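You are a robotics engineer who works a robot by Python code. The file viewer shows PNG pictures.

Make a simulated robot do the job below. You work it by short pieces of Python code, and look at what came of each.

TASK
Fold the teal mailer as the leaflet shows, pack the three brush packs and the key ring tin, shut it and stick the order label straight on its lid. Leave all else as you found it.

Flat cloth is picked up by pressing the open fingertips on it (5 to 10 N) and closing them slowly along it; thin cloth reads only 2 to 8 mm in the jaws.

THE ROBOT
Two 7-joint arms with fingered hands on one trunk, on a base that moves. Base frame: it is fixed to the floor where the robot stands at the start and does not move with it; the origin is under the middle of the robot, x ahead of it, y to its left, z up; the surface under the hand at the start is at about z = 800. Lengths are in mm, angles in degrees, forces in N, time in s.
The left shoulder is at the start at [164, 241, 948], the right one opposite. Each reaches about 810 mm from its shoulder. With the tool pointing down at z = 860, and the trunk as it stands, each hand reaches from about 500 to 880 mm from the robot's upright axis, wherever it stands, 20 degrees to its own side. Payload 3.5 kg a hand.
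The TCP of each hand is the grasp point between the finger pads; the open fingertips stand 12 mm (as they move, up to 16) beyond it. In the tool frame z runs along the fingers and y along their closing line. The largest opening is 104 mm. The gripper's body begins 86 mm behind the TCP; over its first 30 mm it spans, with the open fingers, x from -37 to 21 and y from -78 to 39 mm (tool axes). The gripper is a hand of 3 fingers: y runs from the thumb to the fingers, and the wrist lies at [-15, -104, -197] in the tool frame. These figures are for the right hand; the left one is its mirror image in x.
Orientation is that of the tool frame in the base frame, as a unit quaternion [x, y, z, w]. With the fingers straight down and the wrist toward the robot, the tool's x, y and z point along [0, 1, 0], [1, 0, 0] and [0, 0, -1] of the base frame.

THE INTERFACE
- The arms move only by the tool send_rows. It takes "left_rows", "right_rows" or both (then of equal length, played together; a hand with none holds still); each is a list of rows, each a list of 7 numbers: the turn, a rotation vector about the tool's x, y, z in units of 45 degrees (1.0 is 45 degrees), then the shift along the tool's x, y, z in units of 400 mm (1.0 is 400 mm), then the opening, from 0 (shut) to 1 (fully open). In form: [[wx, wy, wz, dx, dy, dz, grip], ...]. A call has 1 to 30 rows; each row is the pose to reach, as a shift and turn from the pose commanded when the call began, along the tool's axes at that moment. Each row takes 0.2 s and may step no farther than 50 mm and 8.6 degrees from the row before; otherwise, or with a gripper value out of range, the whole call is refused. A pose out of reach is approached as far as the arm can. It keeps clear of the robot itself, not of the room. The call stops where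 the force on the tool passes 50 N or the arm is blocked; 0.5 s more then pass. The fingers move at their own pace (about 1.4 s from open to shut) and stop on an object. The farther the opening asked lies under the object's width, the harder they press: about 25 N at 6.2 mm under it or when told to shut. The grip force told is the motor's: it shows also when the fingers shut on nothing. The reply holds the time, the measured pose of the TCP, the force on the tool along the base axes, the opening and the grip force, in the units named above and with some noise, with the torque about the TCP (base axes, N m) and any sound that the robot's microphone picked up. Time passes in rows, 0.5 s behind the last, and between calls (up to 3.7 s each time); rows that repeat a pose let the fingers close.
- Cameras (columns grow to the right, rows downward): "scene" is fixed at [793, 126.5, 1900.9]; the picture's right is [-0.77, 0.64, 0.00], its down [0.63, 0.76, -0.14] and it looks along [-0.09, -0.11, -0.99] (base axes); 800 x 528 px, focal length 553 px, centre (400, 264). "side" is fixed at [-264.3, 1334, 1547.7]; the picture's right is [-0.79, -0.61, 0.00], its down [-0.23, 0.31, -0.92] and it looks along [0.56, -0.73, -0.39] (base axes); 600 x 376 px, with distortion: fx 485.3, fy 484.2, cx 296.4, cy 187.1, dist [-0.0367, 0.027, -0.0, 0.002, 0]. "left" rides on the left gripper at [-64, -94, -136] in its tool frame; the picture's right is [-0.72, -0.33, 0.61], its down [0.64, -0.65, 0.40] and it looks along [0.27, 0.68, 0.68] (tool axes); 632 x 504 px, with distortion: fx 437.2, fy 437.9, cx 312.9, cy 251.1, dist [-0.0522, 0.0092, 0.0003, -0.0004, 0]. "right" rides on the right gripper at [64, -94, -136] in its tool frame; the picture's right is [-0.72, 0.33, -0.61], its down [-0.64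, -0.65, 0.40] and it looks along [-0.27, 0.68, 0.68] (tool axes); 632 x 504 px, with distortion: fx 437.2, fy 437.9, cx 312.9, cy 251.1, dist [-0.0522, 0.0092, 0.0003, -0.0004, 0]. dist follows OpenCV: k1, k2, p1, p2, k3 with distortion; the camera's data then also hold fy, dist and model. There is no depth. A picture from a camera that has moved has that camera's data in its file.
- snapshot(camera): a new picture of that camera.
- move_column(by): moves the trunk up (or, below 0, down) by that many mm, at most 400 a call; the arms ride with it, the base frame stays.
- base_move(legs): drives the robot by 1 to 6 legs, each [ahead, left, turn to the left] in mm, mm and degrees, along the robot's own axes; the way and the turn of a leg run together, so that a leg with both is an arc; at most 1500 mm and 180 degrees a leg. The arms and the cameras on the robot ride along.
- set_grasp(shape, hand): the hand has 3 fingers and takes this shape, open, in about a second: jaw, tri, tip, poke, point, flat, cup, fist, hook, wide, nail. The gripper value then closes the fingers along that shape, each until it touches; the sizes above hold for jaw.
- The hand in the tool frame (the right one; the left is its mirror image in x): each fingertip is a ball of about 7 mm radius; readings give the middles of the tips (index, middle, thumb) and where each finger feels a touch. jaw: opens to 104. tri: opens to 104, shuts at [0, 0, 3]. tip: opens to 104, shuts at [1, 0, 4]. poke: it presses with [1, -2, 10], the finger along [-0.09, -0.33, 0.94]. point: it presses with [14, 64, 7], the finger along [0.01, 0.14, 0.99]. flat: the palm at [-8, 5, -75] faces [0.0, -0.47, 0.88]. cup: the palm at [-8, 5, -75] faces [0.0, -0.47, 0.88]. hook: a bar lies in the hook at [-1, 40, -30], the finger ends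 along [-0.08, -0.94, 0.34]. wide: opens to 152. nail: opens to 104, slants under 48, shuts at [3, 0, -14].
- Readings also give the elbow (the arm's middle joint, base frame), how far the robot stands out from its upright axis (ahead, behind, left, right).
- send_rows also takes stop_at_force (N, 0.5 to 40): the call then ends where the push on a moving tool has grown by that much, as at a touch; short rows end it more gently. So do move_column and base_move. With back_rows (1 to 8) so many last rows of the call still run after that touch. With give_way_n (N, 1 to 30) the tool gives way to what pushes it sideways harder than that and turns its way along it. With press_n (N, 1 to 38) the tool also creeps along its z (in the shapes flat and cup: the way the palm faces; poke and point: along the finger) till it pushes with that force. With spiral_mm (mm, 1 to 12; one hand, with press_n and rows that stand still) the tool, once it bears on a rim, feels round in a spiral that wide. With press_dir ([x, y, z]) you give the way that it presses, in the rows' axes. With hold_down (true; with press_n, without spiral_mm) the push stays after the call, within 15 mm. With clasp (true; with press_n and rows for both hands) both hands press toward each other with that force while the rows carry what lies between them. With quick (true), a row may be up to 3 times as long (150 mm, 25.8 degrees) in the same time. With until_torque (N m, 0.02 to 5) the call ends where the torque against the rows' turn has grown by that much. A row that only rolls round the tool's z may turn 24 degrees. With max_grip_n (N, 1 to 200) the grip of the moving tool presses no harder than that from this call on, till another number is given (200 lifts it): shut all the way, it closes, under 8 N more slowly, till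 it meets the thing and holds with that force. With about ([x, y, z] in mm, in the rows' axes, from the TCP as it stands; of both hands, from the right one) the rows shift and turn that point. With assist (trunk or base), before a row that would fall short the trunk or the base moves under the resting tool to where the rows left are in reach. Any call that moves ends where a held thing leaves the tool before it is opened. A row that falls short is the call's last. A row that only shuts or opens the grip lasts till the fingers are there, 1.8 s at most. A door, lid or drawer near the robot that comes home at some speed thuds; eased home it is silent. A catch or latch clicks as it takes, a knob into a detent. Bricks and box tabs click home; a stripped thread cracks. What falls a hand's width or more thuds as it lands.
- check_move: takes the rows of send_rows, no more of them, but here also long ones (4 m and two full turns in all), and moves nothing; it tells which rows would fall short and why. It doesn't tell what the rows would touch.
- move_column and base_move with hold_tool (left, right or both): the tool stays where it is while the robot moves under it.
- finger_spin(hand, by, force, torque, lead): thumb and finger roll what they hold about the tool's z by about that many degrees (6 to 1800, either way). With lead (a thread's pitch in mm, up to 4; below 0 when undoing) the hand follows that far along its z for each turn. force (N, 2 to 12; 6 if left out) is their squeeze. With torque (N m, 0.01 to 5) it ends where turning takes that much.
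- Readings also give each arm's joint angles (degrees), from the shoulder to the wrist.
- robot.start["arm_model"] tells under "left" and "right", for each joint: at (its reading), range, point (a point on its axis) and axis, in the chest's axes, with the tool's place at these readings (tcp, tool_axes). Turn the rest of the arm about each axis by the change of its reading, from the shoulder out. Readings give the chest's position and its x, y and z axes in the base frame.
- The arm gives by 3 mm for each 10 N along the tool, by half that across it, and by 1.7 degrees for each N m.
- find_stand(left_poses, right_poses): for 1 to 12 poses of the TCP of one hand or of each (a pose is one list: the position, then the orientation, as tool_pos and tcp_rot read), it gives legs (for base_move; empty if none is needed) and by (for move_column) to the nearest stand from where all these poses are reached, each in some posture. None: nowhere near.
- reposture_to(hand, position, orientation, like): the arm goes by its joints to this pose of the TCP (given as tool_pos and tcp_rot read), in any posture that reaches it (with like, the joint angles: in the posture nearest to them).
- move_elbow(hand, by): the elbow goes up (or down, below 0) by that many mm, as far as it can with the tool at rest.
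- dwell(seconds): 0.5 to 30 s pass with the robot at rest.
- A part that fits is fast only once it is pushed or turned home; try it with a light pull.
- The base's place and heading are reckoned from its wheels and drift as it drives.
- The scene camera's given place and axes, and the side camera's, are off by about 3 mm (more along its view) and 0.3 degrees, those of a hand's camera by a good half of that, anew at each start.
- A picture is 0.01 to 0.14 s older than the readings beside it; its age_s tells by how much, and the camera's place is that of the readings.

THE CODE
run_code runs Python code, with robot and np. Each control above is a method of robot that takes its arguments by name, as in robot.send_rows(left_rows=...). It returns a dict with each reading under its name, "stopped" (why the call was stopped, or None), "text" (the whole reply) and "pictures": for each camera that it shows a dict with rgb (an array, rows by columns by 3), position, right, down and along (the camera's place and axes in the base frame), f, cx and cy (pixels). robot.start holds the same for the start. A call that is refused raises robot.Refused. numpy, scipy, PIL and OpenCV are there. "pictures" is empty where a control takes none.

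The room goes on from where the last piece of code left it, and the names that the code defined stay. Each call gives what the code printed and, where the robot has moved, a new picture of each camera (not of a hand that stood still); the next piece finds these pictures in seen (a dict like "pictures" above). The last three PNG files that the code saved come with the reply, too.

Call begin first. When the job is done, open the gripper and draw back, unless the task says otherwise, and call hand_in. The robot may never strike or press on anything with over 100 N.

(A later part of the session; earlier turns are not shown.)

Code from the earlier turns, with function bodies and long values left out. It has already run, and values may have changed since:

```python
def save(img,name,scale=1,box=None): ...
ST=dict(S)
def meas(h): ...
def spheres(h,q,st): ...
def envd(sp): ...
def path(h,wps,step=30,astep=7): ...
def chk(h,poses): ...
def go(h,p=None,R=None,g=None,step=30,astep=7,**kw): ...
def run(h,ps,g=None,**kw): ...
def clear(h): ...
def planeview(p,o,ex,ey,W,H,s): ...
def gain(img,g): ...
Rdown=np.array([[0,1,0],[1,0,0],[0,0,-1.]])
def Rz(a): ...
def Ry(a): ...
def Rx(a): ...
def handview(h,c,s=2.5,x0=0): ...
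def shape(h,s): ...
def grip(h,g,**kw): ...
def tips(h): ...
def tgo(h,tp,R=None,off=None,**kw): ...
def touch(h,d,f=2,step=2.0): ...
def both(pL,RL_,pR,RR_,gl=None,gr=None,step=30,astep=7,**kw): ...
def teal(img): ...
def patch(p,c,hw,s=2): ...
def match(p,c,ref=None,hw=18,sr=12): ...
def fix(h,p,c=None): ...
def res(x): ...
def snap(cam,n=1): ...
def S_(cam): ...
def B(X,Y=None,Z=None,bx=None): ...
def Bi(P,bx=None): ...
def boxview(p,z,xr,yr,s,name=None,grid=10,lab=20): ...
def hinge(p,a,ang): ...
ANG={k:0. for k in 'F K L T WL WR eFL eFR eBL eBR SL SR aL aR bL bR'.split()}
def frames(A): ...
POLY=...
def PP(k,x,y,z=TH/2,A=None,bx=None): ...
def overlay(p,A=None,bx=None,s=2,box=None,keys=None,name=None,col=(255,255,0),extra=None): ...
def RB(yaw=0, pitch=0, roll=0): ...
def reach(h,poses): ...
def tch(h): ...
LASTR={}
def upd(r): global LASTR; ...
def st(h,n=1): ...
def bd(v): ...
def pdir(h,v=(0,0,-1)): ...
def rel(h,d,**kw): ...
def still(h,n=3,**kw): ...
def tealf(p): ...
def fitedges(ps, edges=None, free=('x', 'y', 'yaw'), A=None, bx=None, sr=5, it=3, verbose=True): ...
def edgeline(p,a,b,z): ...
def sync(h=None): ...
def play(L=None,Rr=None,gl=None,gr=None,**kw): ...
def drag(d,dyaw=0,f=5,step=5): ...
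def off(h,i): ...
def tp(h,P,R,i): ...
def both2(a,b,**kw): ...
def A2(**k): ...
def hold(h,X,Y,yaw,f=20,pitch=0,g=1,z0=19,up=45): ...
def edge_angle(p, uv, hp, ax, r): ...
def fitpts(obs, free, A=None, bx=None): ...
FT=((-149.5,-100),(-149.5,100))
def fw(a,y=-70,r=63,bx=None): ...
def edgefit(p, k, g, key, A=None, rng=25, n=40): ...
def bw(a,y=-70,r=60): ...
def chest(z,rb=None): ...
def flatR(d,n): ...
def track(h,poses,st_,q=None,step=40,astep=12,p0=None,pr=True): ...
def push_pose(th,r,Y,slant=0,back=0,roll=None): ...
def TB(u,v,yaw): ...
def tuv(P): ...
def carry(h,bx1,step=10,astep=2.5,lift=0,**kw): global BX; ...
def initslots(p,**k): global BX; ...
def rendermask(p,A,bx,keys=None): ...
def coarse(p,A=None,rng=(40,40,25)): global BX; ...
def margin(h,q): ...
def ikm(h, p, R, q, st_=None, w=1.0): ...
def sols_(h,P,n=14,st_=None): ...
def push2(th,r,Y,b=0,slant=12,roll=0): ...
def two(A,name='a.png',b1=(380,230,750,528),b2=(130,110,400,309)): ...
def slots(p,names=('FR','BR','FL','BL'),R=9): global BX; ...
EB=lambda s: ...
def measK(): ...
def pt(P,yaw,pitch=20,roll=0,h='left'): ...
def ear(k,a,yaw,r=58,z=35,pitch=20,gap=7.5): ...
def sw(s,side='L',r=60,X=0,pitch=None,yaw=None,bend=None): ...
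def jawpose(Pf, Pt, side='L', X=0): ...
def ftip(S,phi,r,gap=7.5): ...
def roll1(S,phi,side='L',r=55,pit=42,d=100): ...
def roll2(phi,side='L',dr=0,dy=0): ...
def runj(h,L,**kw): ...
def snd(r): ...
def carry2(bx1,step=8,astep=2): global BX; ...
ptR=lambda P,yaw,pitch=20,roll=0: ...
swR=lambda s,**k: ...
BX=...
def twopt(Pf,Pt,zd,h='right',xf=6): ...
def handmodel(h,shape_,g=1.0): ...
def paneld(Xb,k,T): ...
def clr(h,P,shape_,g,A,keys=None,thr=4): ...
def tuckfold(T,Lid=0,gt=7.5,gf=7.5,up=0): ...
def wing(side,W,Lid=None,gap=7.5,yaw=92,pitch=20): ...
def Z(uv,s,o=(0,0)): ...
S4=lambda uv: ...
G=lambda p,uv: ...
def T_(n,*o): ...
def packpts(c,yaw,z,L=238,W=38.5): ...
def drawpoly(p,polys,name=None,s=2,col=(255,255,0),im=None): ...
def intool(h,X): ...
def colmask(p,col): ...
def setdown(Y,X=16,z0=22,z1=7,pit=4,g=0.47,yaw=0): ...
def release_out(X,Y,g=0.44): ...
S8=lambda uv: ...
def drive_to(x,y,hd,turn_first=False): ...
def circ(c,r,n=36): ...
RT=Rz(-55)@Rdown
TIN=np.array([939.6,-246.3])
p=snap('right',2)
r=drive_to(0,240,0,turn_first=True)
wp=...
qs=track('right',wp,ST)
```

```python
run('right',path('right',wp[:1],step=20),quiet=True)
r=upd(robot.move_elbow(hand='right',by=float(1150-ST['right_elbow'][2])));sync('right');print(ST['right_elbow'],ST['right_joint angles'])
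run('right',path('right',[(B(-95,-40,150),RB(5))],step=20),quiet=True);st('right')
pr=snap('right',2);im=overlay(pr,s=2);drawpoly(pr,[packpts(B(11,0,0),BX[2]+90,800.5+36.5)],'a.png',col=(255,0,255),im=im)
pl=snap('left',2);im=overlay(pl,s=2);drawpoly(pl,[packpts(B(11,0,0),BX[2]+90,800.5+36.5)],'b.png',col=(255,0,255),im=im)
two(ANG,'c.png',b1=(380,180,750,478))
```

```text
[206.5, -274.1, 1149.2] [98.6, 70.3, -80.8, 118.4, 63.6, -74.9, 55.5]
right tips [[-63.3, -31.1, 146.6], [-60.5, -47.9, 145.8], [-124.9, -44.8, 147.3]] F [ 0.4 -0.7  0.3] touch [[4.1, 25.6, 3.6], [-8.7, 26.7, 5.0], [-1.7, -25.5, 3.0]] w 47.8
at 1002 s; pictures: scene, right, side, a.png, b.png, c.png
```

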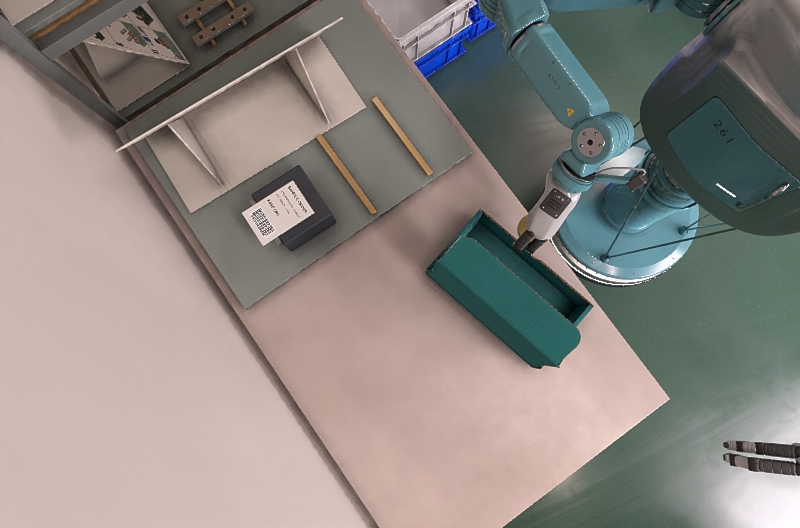

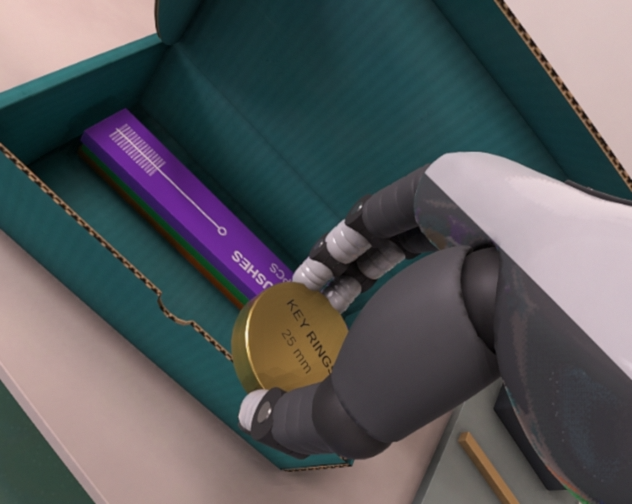

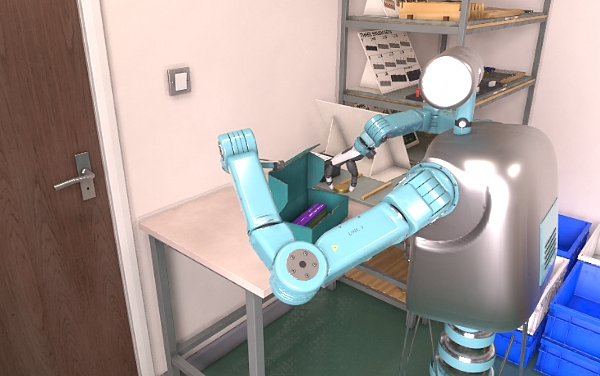

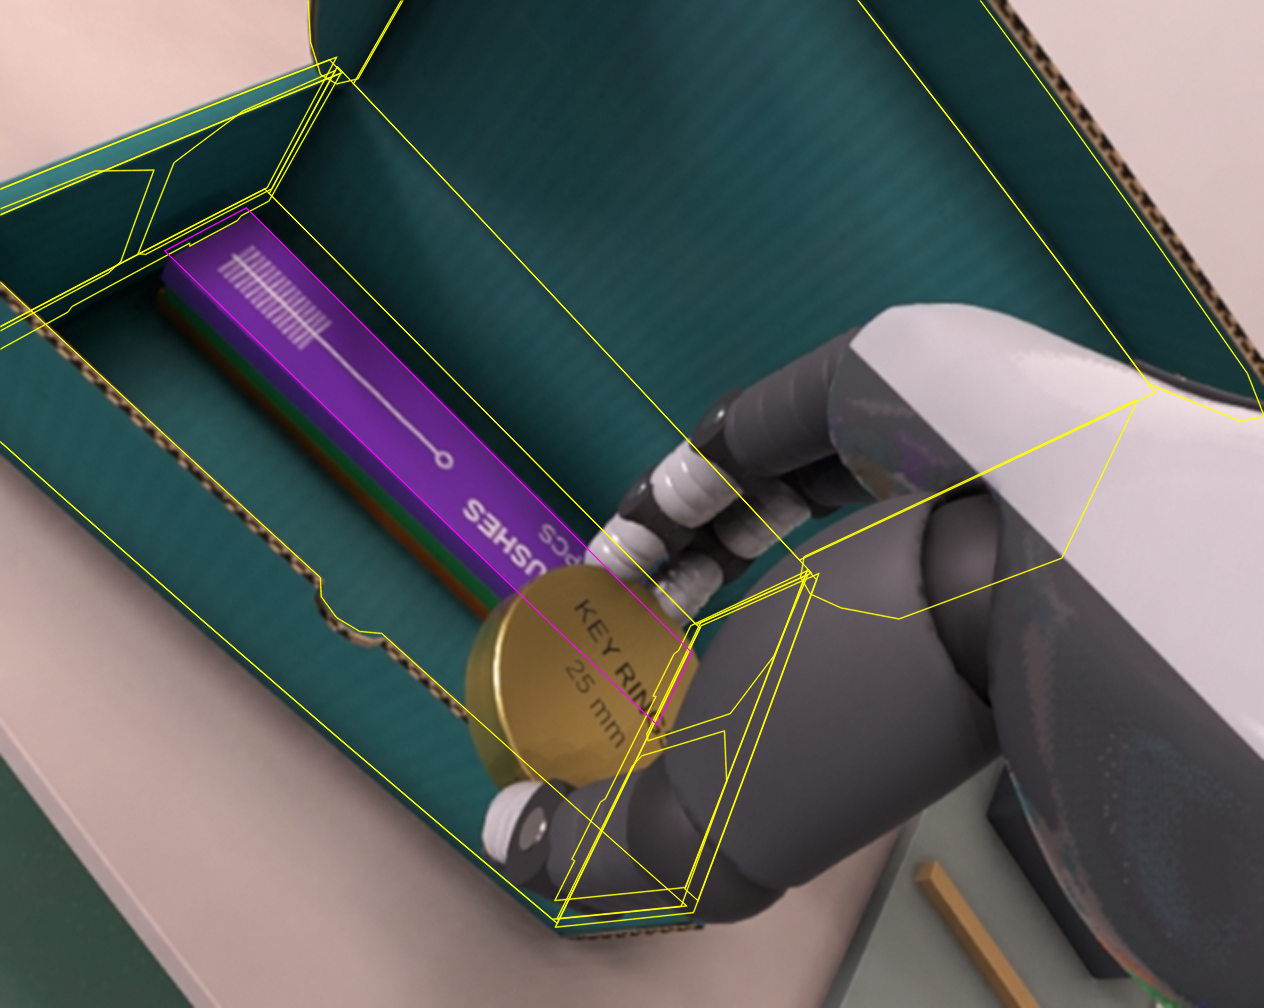

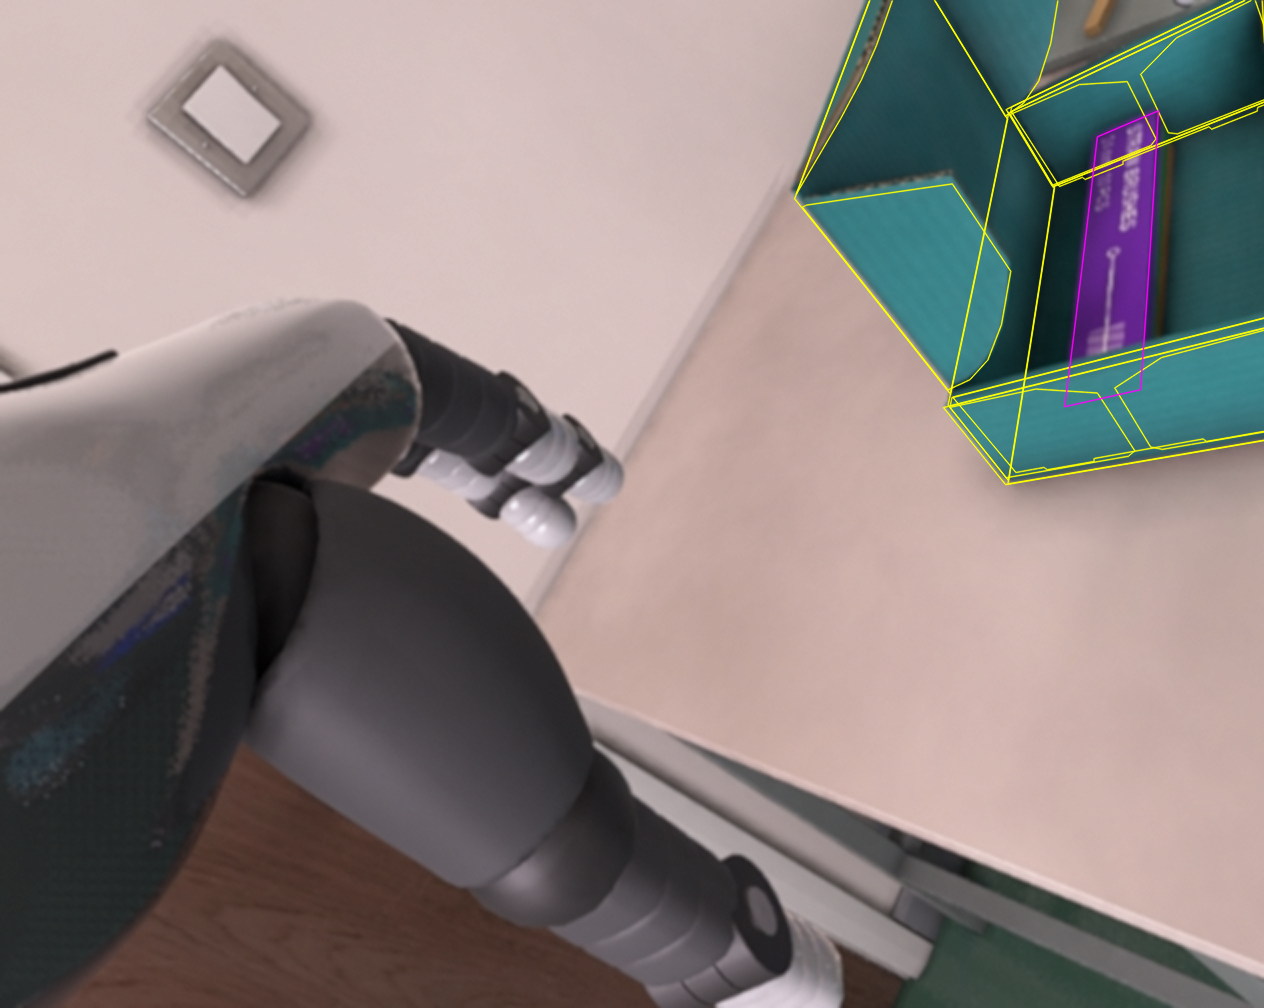

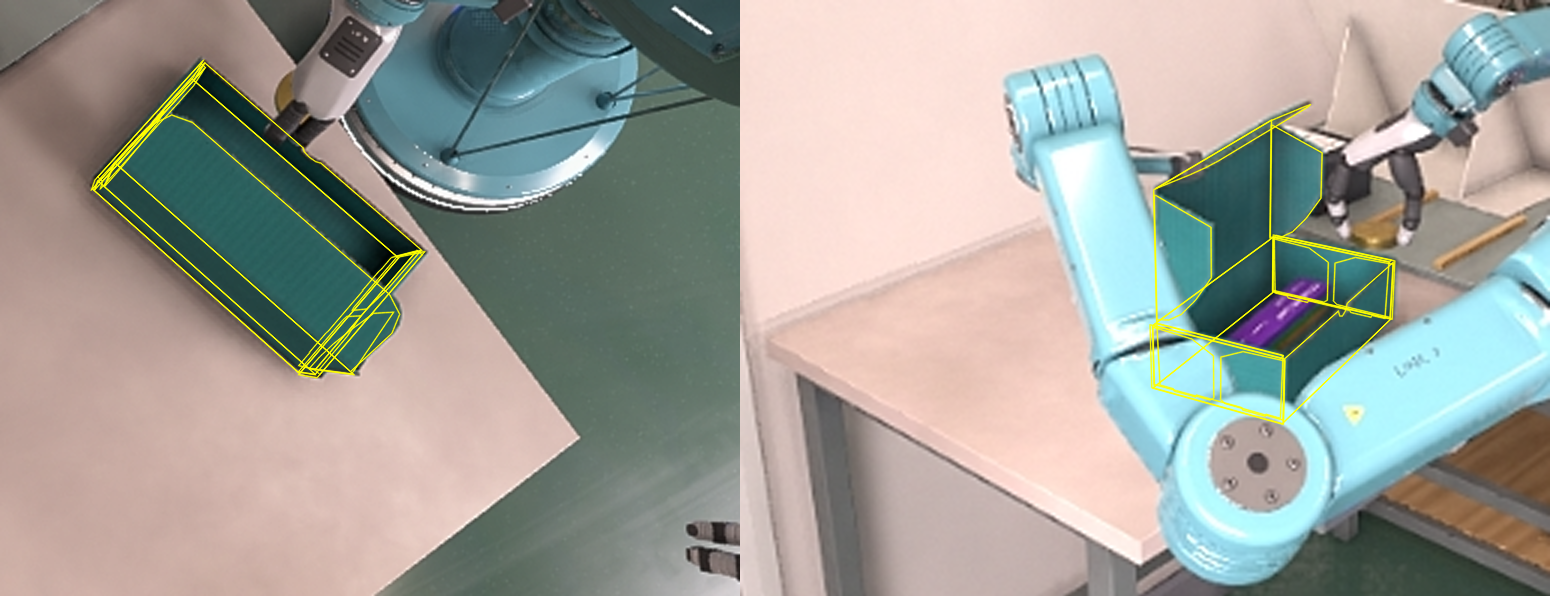

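```python
BX[:2]=B(-0.5,-1.5,0)[:2]
wp=[(B(-60,10,125),RB(45)),(B(-41,40,100),RB(78))]
run('right',path('right',wp,step=15,astep=6),quiet=True);st('right')
r=run('right',path('right',[(B(-40,40,50),RB(80)),(B(-40,40,24),RB(80))],step=7),stop_at_force=3,quiet=True);print(r['stopped']);st('right')
if not r['stopped']:
    r=go('right',B(-40,40,9),step=1.2,stop_at_force=1.8,quiet=True);print(r['stopped'],Bi(meas('right')[0]).round(1));st('right')
pr=snap('right',2);overlay(pr,s=2,name='a.png')
```

```text
right tips [[-41.7, 73.1, 97.4], [-23.9, 69.8, 97.0], [-46.4, 10.3, 98.1]] F [ 0.5  0.1 -0.9] touch [[4.3, 26.3, 4.3], [-9.1, 27.7, 4.1], [-2.4, -25.2, 4.9]] w 47.9
None
right tips [[-42.1, 70.2, 19.5], [-24.2, 67.5, 19.2], [-44.7, 7.3, 20.4]] F [-0.5  0.5  0. ] touch [[3.4, 25.6, 4.5], [-8.7, 26.6, 4.1], [-2.6, -25.9, 3.8]] w 47.9
stopped in row 11 (right hand): the force on the tool changed by as much as was asked; the commanded pose now lies on the row's line, as far along as the tool got [-40.5  39.7  13.7]
right tips [[-41.4, 70.0, 10.0], [-24.0, 68.5, 9.9], [-45.9, 8.0, 10.8]] F [-0.  -0.9  0.7] touch [[4.7, 25.9, 4.1], [-8.7, 27.0, 3.6], [-0.2, -28.2, 3.5]] w 48.4
at 1014 s; pictures: scene, right, side, a.png
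```

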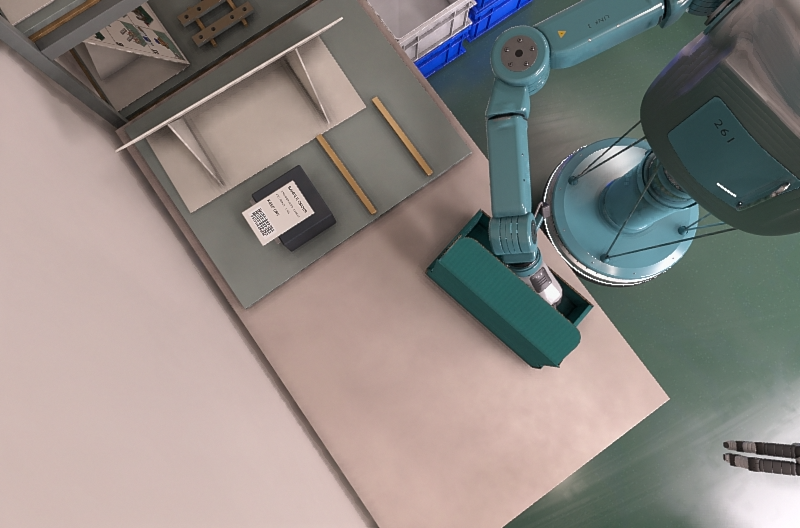

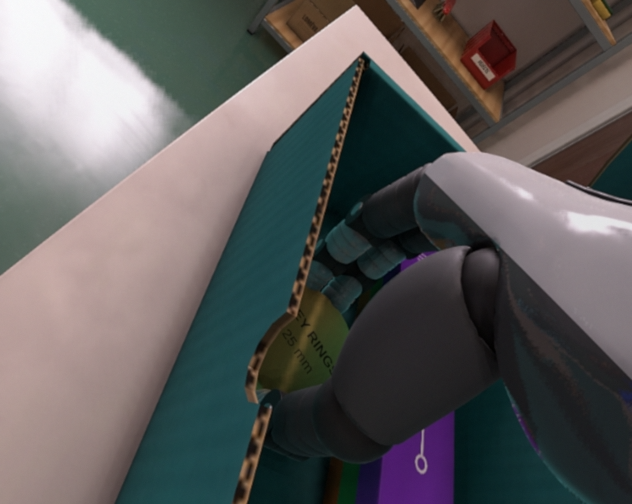

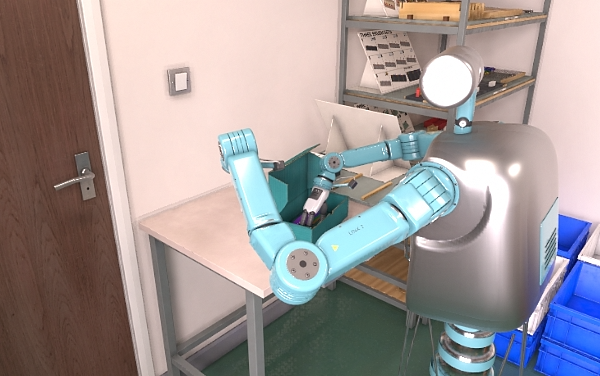

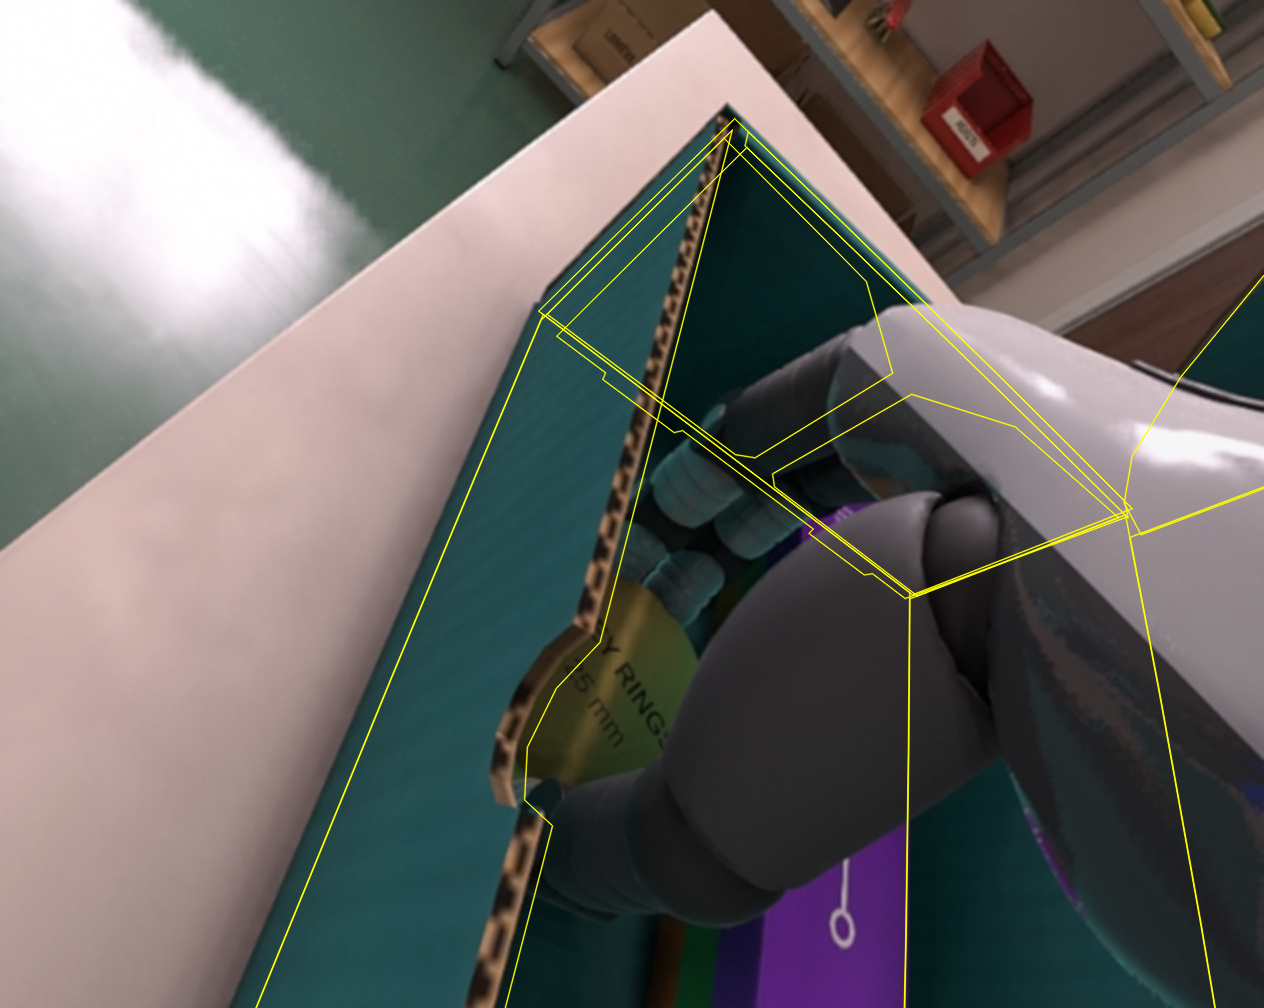

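```python
grip('right',0.6);still('right',2);st('right');snd(LASTR)
run('right',path('right',[(B(-40,40,50),RB(80)),(B(-42,40,105),RB(78))],step=10),quiet=True)
pr1=snap('right',2)
run('right',path('right',[(B(-60,10,135),RB(40)),(B(-60,-20,150),RB(0,-8))],step=20),quiet=True);st('right')
pr=snap('right',2)
for p,n in((pr1,'a.png'),(pr,'b.png')):
    im=overlay(p,s=2);drawpoly(p,[packpts(B(11,0,0),BX[2]+90,800.5+36.5),circ(B(-39,39,17),27.3)],n,col=(255,0,255),im=im)
```

```text
right tips [[-40.4, 78.3, 9.4], [-23.3, 75.0, 9.4], [-45.5, 0.2, 10.8]] F [ 0.   0.3 -0.1] touch None w 62.1
right tips [[-22.4, -13.4, 140.6], [-22.8, -30.8, 140.5], [-99.3, -21.3, 152.7]] F [-0.8 -0.3 -1.1] touch None w 62.1
at 1025 s; pictures: scene, right, side, a.png, b.png
```

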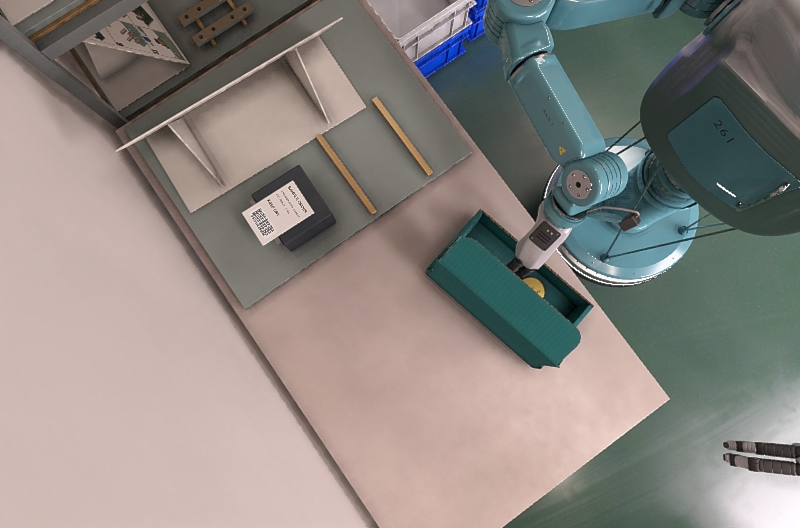

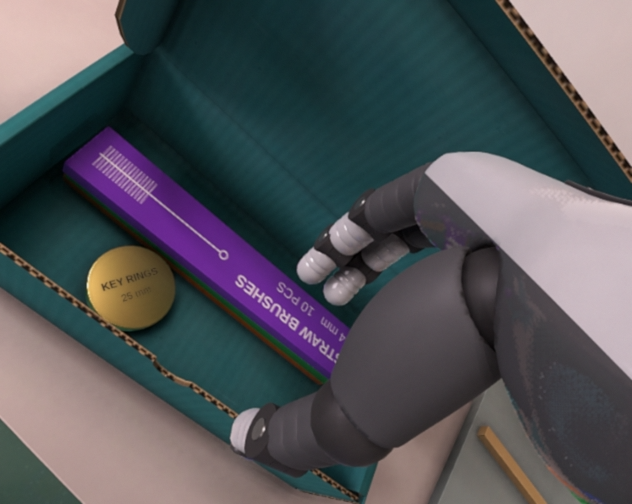

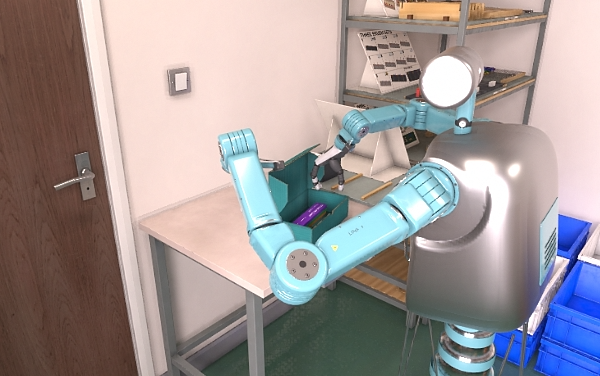

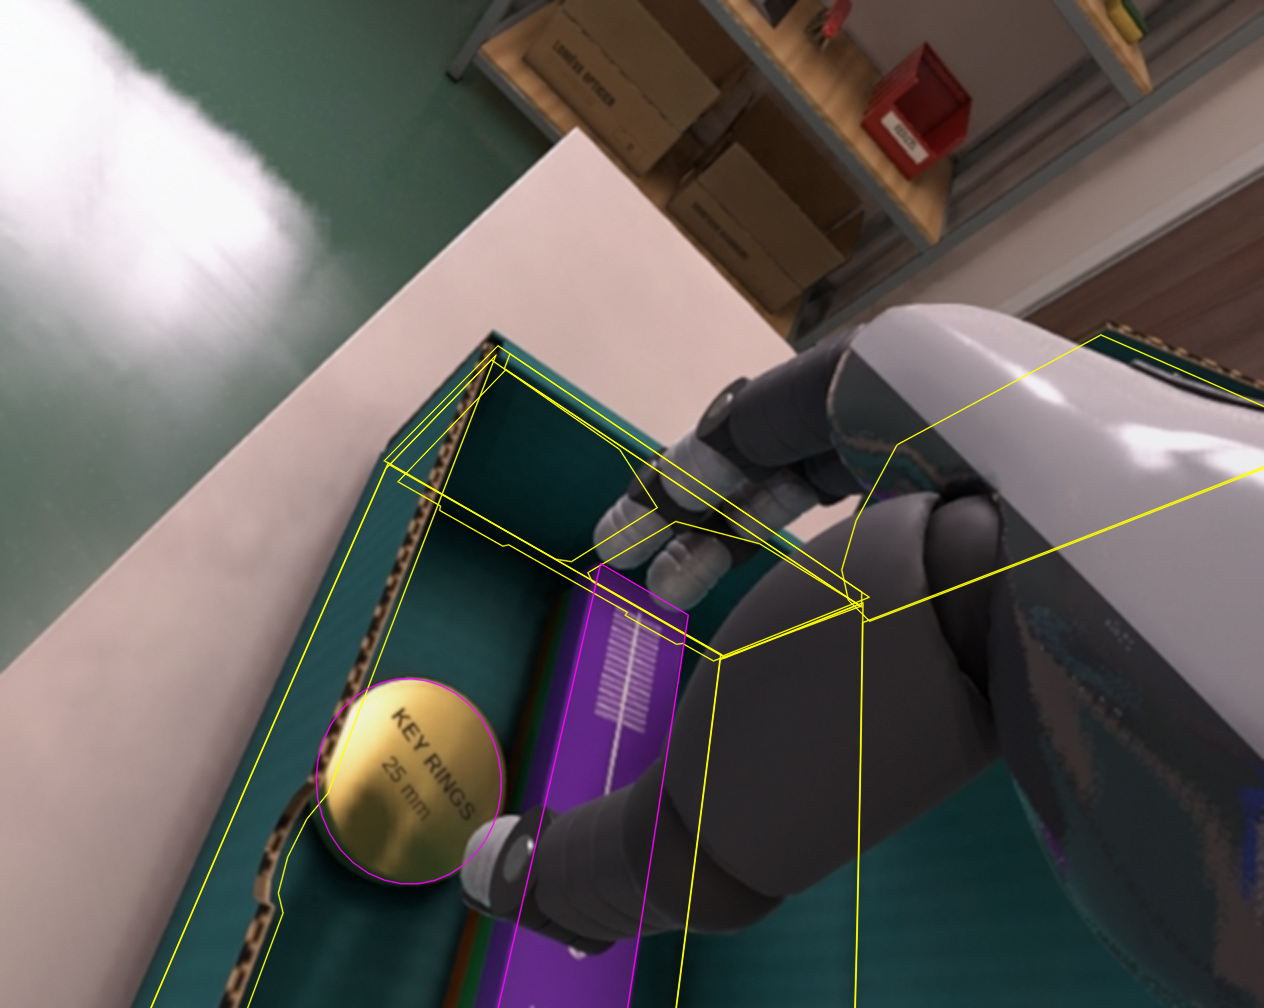

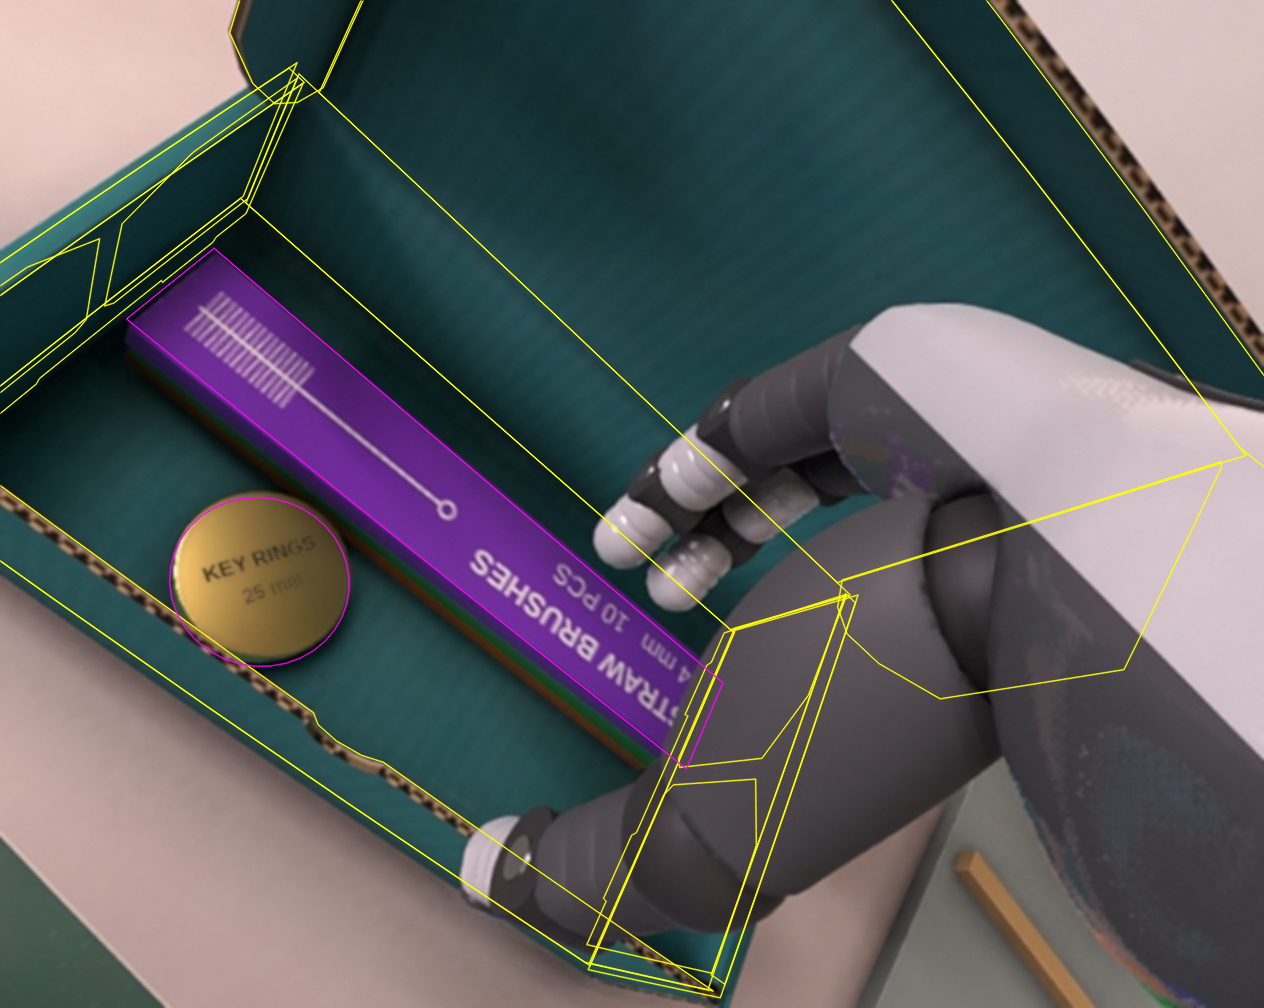

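```python
def rimhold(dz=0,roll=33,Y=137.5,Xf=29,Xt=-66):
    a=np.radians(roll)
    return twopt((Xf,Y,76+7.5+dz),(Xt,Y,76+8.5+dz),(0,-np.sin(a),-np.cos(a)),h='left')
P,g=rimhold();print(Bi(P[0]).round(1),g)
for L,T in((0,61),(20,75),(40,78),(55,95),(65,102),(80,95),(90,90)):
    print(L,clr('left',P,'jaw',g,A2(L=L,T=T),keys=['L','T','WL','SL','F'],thr=9))
wpl=[rimhold(110)[0],rimhold(20)[0],P];wpl[0]=(wpl[0][0]+bd([-20,60,0]),wpl[0][1])
_=track('left',wpl,ST);print(chk('left',wpl))
```

```text
[-18.7 141.9  85.3] 0.7963039474237932
0 {'thb3.0-SL': 2.9, 'idx3.0-SL': 0.6, 'mid3.0-SL': 6.3, 'thb3.0-F': 7.5}
20 {'idx3.0-WL': 4.2, 'thb3.0-SL': 2.9, 'idx3.0-SL': 0.6, 'mid3.0-SL': 6.3, 'thb3.0-F': 7.5}
40 {'idx3.0-WL': 3.7, 'thb3.0-SL': 2.9, 'idx3.0-SL': 0.6, 'mid3.0-SL': 6.3, 'thb3.0-F': 7.5}
55 {'thb3.0-WL': 7.9, 'idx3.0-WL': 3.5, 'thb3.0-SL': 2.9, 'idx3.0-SL': 0.6, 'mid3.0-SL': 6.3, 'thb3.0-F': 7.5}
65 {'idx3.0-L': 7.7, 'thb3.0-WL': 7.9, 'idx3.0-WL': 3.4, 'thb3.0-SL': 2.9, 'idx3.0-SL': 0.6, 'mid3.0-SL': 6.3, 'thb3.0-F': 7.5}
80 {'thb2.8-L': 8.9, 'idx3.0-L': 3.9, 'thb3.0-T': 8.3, 'thb3.0-WL': 5.1, 'idx3.0-WL': 3.3, 'thb3.0-SL': 2.9, 'idx3.0-SL': 0.6, 'mid3.0-SL': 6.3, 'thb3.0-F': 7.5}
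90 {'thb3.0-L': 8.6, 'idx3.0-L': 6.7, 'idx3.0-WL': 6.9, 'thb3.0-SL': 2.9, 'idx3.0-SL': 0.6, 'mid3.0-SL': 6.3, 'thb3.0-F': 7.5}
left err 0 max 0 [54, 38, -32, 129, 46, -91, 80] elb [271, 654, 987]
left err 0 max 0 [48, 29, -43, 118, 30, -80, 79] elb [265, 612, 946]
left err 0 max 0 [46, 30, -44, 117, 28, -77, 79] elb [257, 613, 939]
every row is in reach
left fingertips at the last pose, as now bent (base frame): [[588.0, 314.0, 884.0], [586.0, 327.0, 873.0], [472.0, 297.0, 887.0]]
at 1027 s; pictures: scene, side
```

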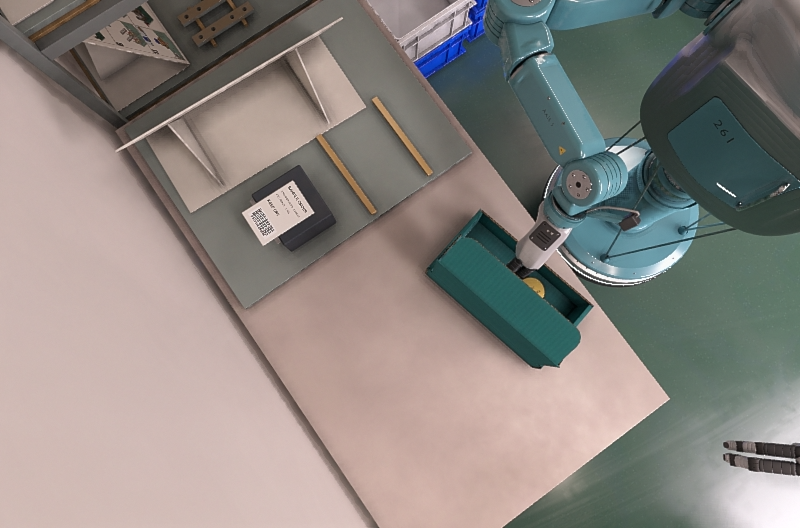

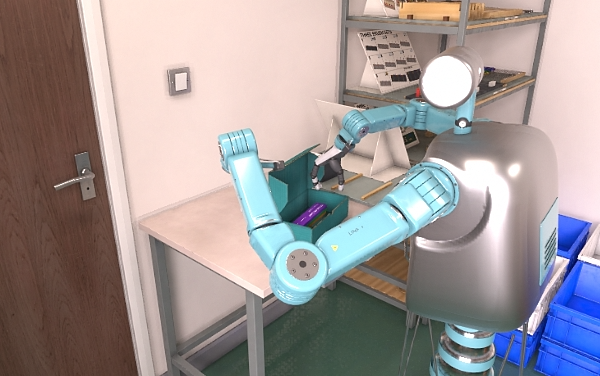

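```python
run('left',path('left',wpl[:1]),g,quiet=True,max_grip_n=200)
r=upd(robot.move_elbow(hand='left',by=float(1080-ST['left_elbow'][2])));sync('left');print(ST['left_elbow'])
P2=rimhold(22,Y=143)[0]
run('left',path('left',[P2],step=15),quiet=True);st('left')
pl=snap('left',3);overlay(pl,s=2,name='a.png');pr=snap('right',3);overlay(pr,s=2,name='b.png')
sc=snap('scene',4);overlay(sc,s=6,box=(415,195,615,385),name='c.png')
```

```text
[269.0, 709.9, 1085.4]
left tips [[28.1, 144.5, 103.8], [28.1, 158.7, 94.8], [-68.9, 144.6, 106.7]] F [-0.8  0.1 -0.3] touch None w 82.4
at 1034 s; pictures: scene, left, side, a.png, b.png, c.png
```

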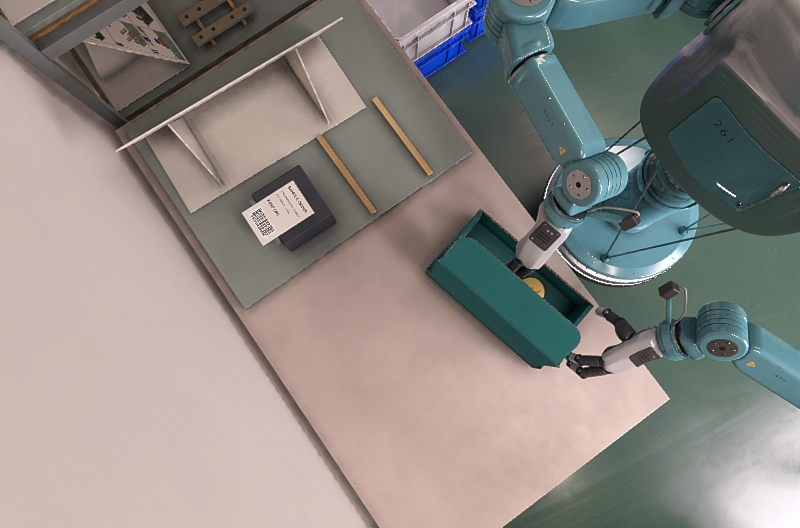

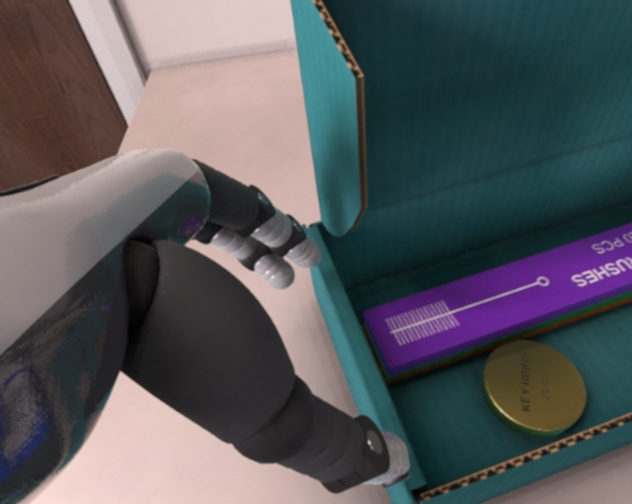

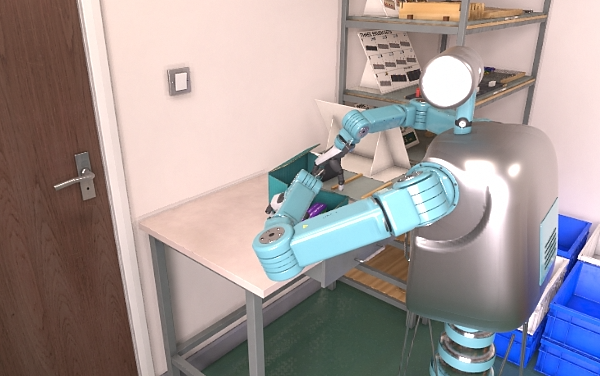

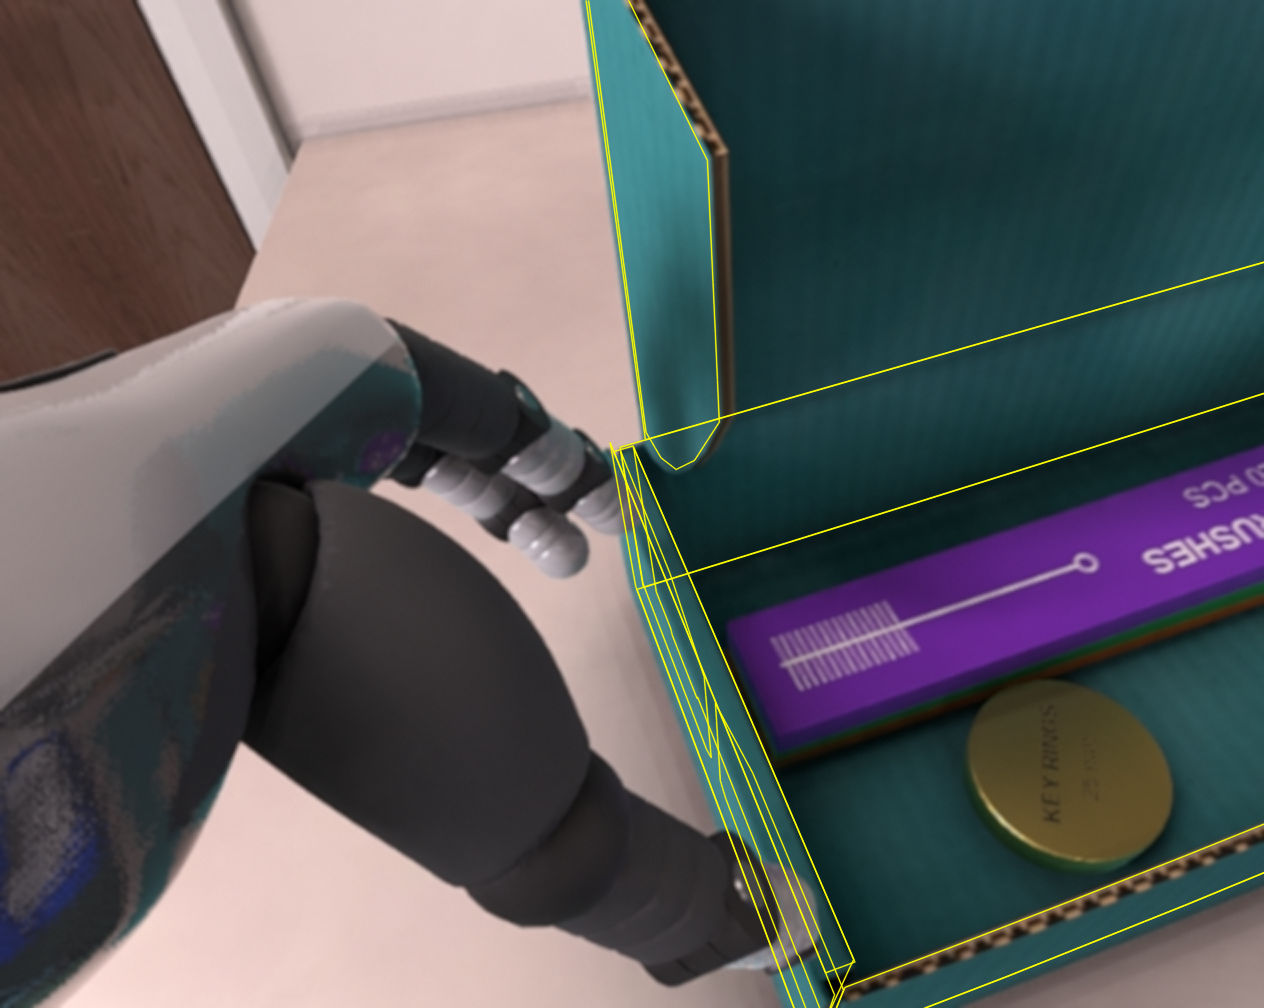

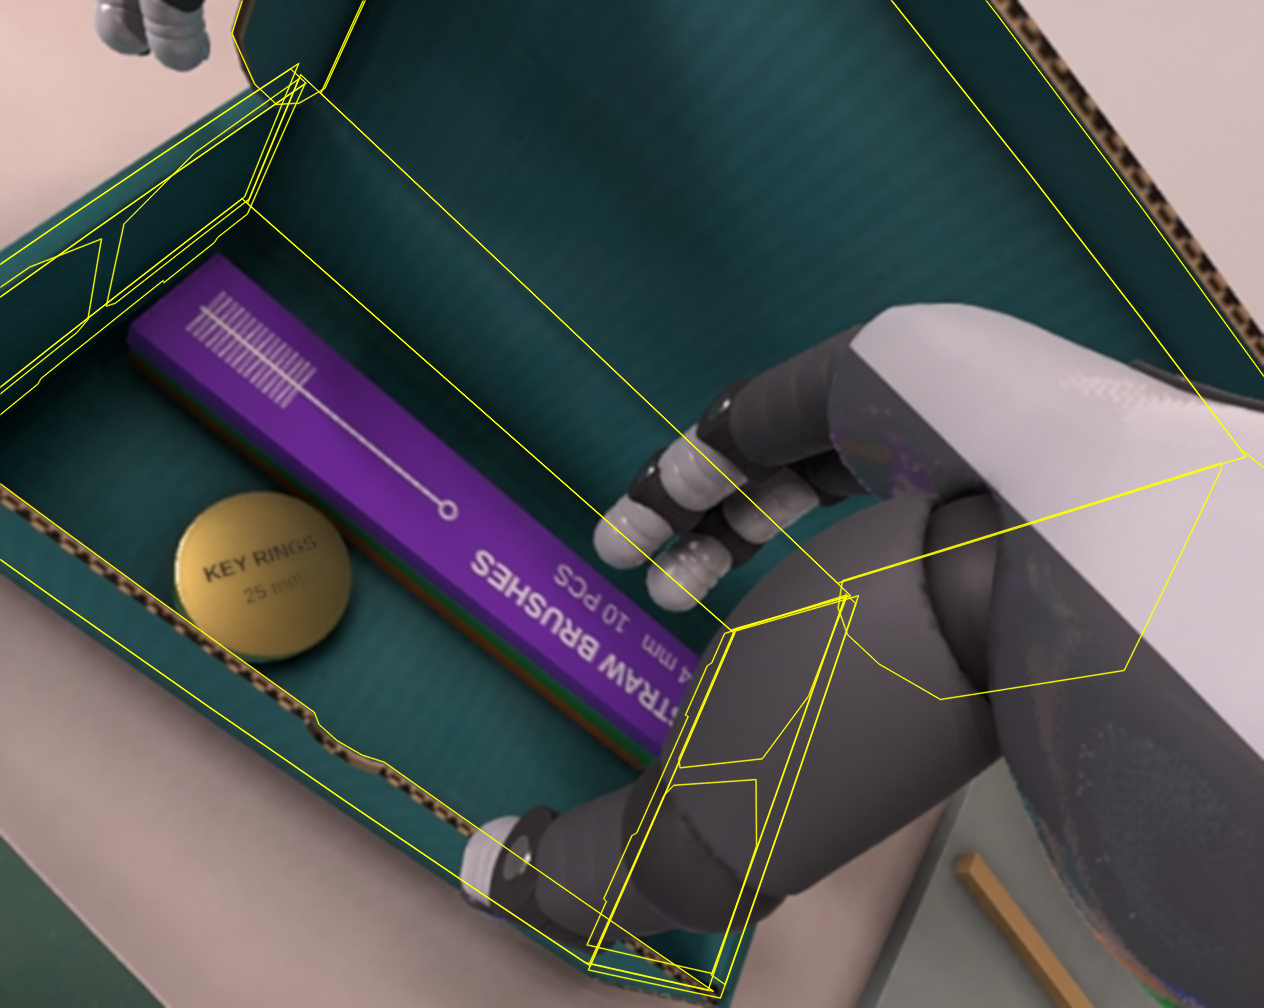

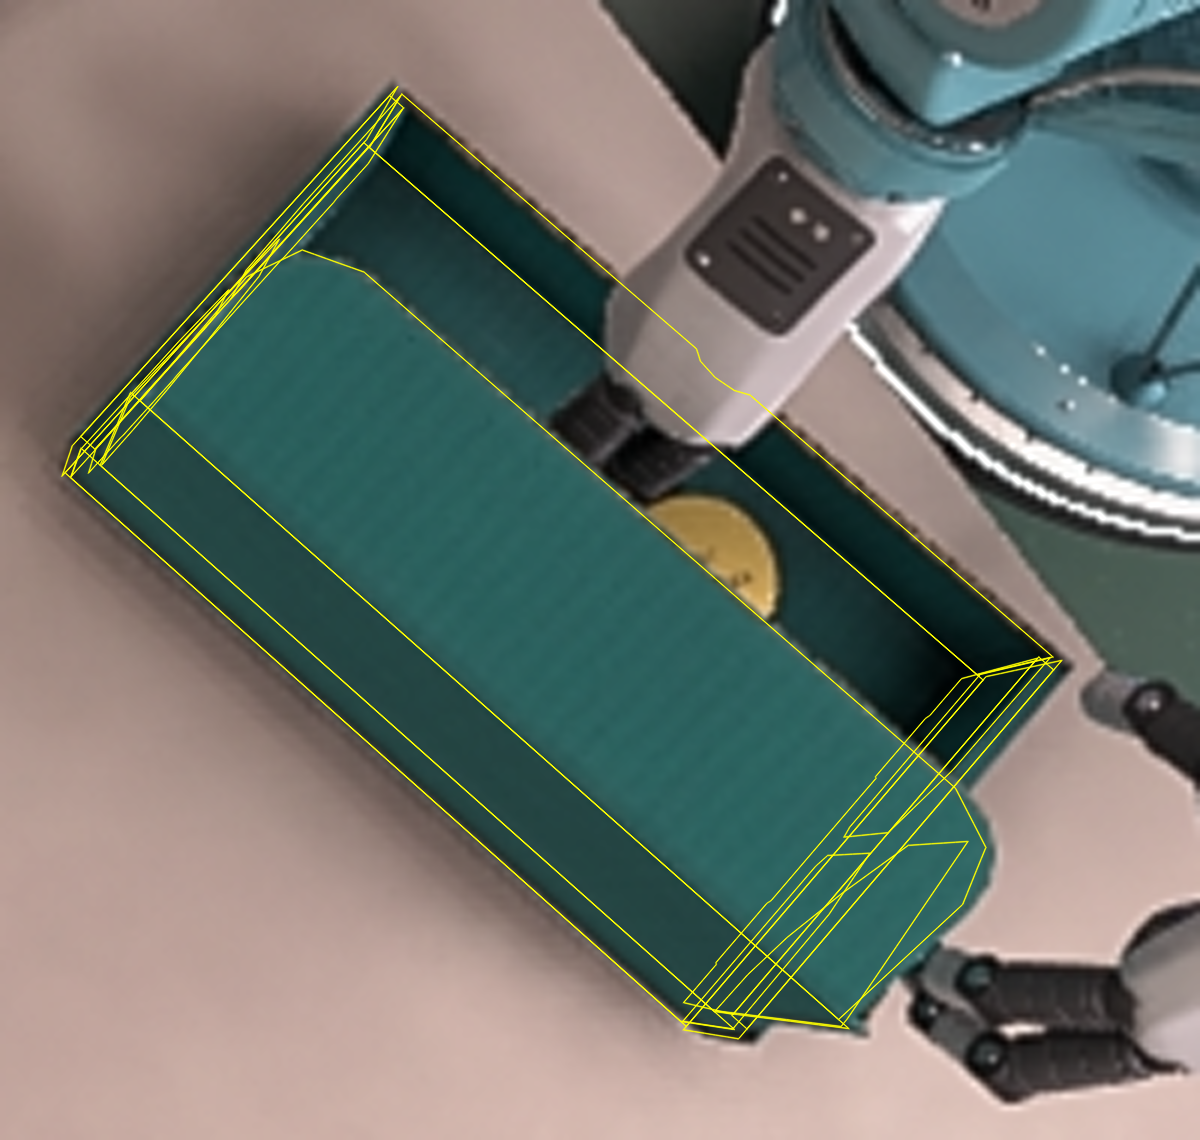

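```python
Z2=lambda uv:tuple(Z(uv,2))
FB=((-77.7,-100),(-77.7,100));LB=((-50,137.7),(50,137.7));RBt=((-50,-137.7),(50,-137.7));TT=((365,-100),(365,100))
obs=[(pl,'F',FT,Z2(u)) for u in((870,987),(1050,915),(1255,835))]+[(pl,'base',FB,Z2(u)) for u in((975,1000),(1260,888))]+[(pl,'base',LB,Z2(u)) for u in((640,610),(700,775),(780,1000))]
obs+=[(pl,'WL',((214,190.5),(269,190.5)),Z2(u)) for u in((722,170),(727,400))]+[(pl,'WL',(269,190.5),Z2((721,151)))]
obs+=[(pr,'F',FT,Z2(u)) for u in((10,505),(250,678),(450,820))]+[(pr,'base',FB,Z2(u)) for u in((0,570),(400,848))]+[(pr,'T',TT,Z2(u)) for u in((1010,5),(1255,345))]
obs+=[(pr,'base',(-77.7,-137.7),Z2((588,975)))]
obs+=[(pr1,'F',FT,Z2(u)) for u in((480,360),(395,570),(235,985))]+[(pr1,'base',FB,Z2(u)) for u in((245,775),(135,1005))]
a_,b_=fitpts(obs,['x','y','yaw','F','L','T','WL'])
overlay(pl,a_,b_,s=2,name='a.png');overlay(pr,a_,b_,s=2,name='b.png');print(POLY['F'])
```

```text
{'F': np.float64(88.4), 'L': np.float64(-0.4), 'T': np.float64(59.8), 'WL': np.float64(93.6)} [568.7 171.3   8.1] res [ 1.1  2.5  2.2 -0.5 -0.7  0.1  0.  -0.8  0.5 -1.2 -0.4  0.1 -0.5  0.4  0.8 -0.4  0.4  0.4 -0.4 -1.  -0.2 -2.6 -2.8 -1.2  1.9 -1.2]
[(-76.5, -134), (-149.5, -134), (-149.5, -11), (-142, -7), (-139, 0), (-142, 7), (-149.5, 11), (-149.5, 134), (-76.5, 134)]
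at 1034 s; pictures: a.png, b.png
```

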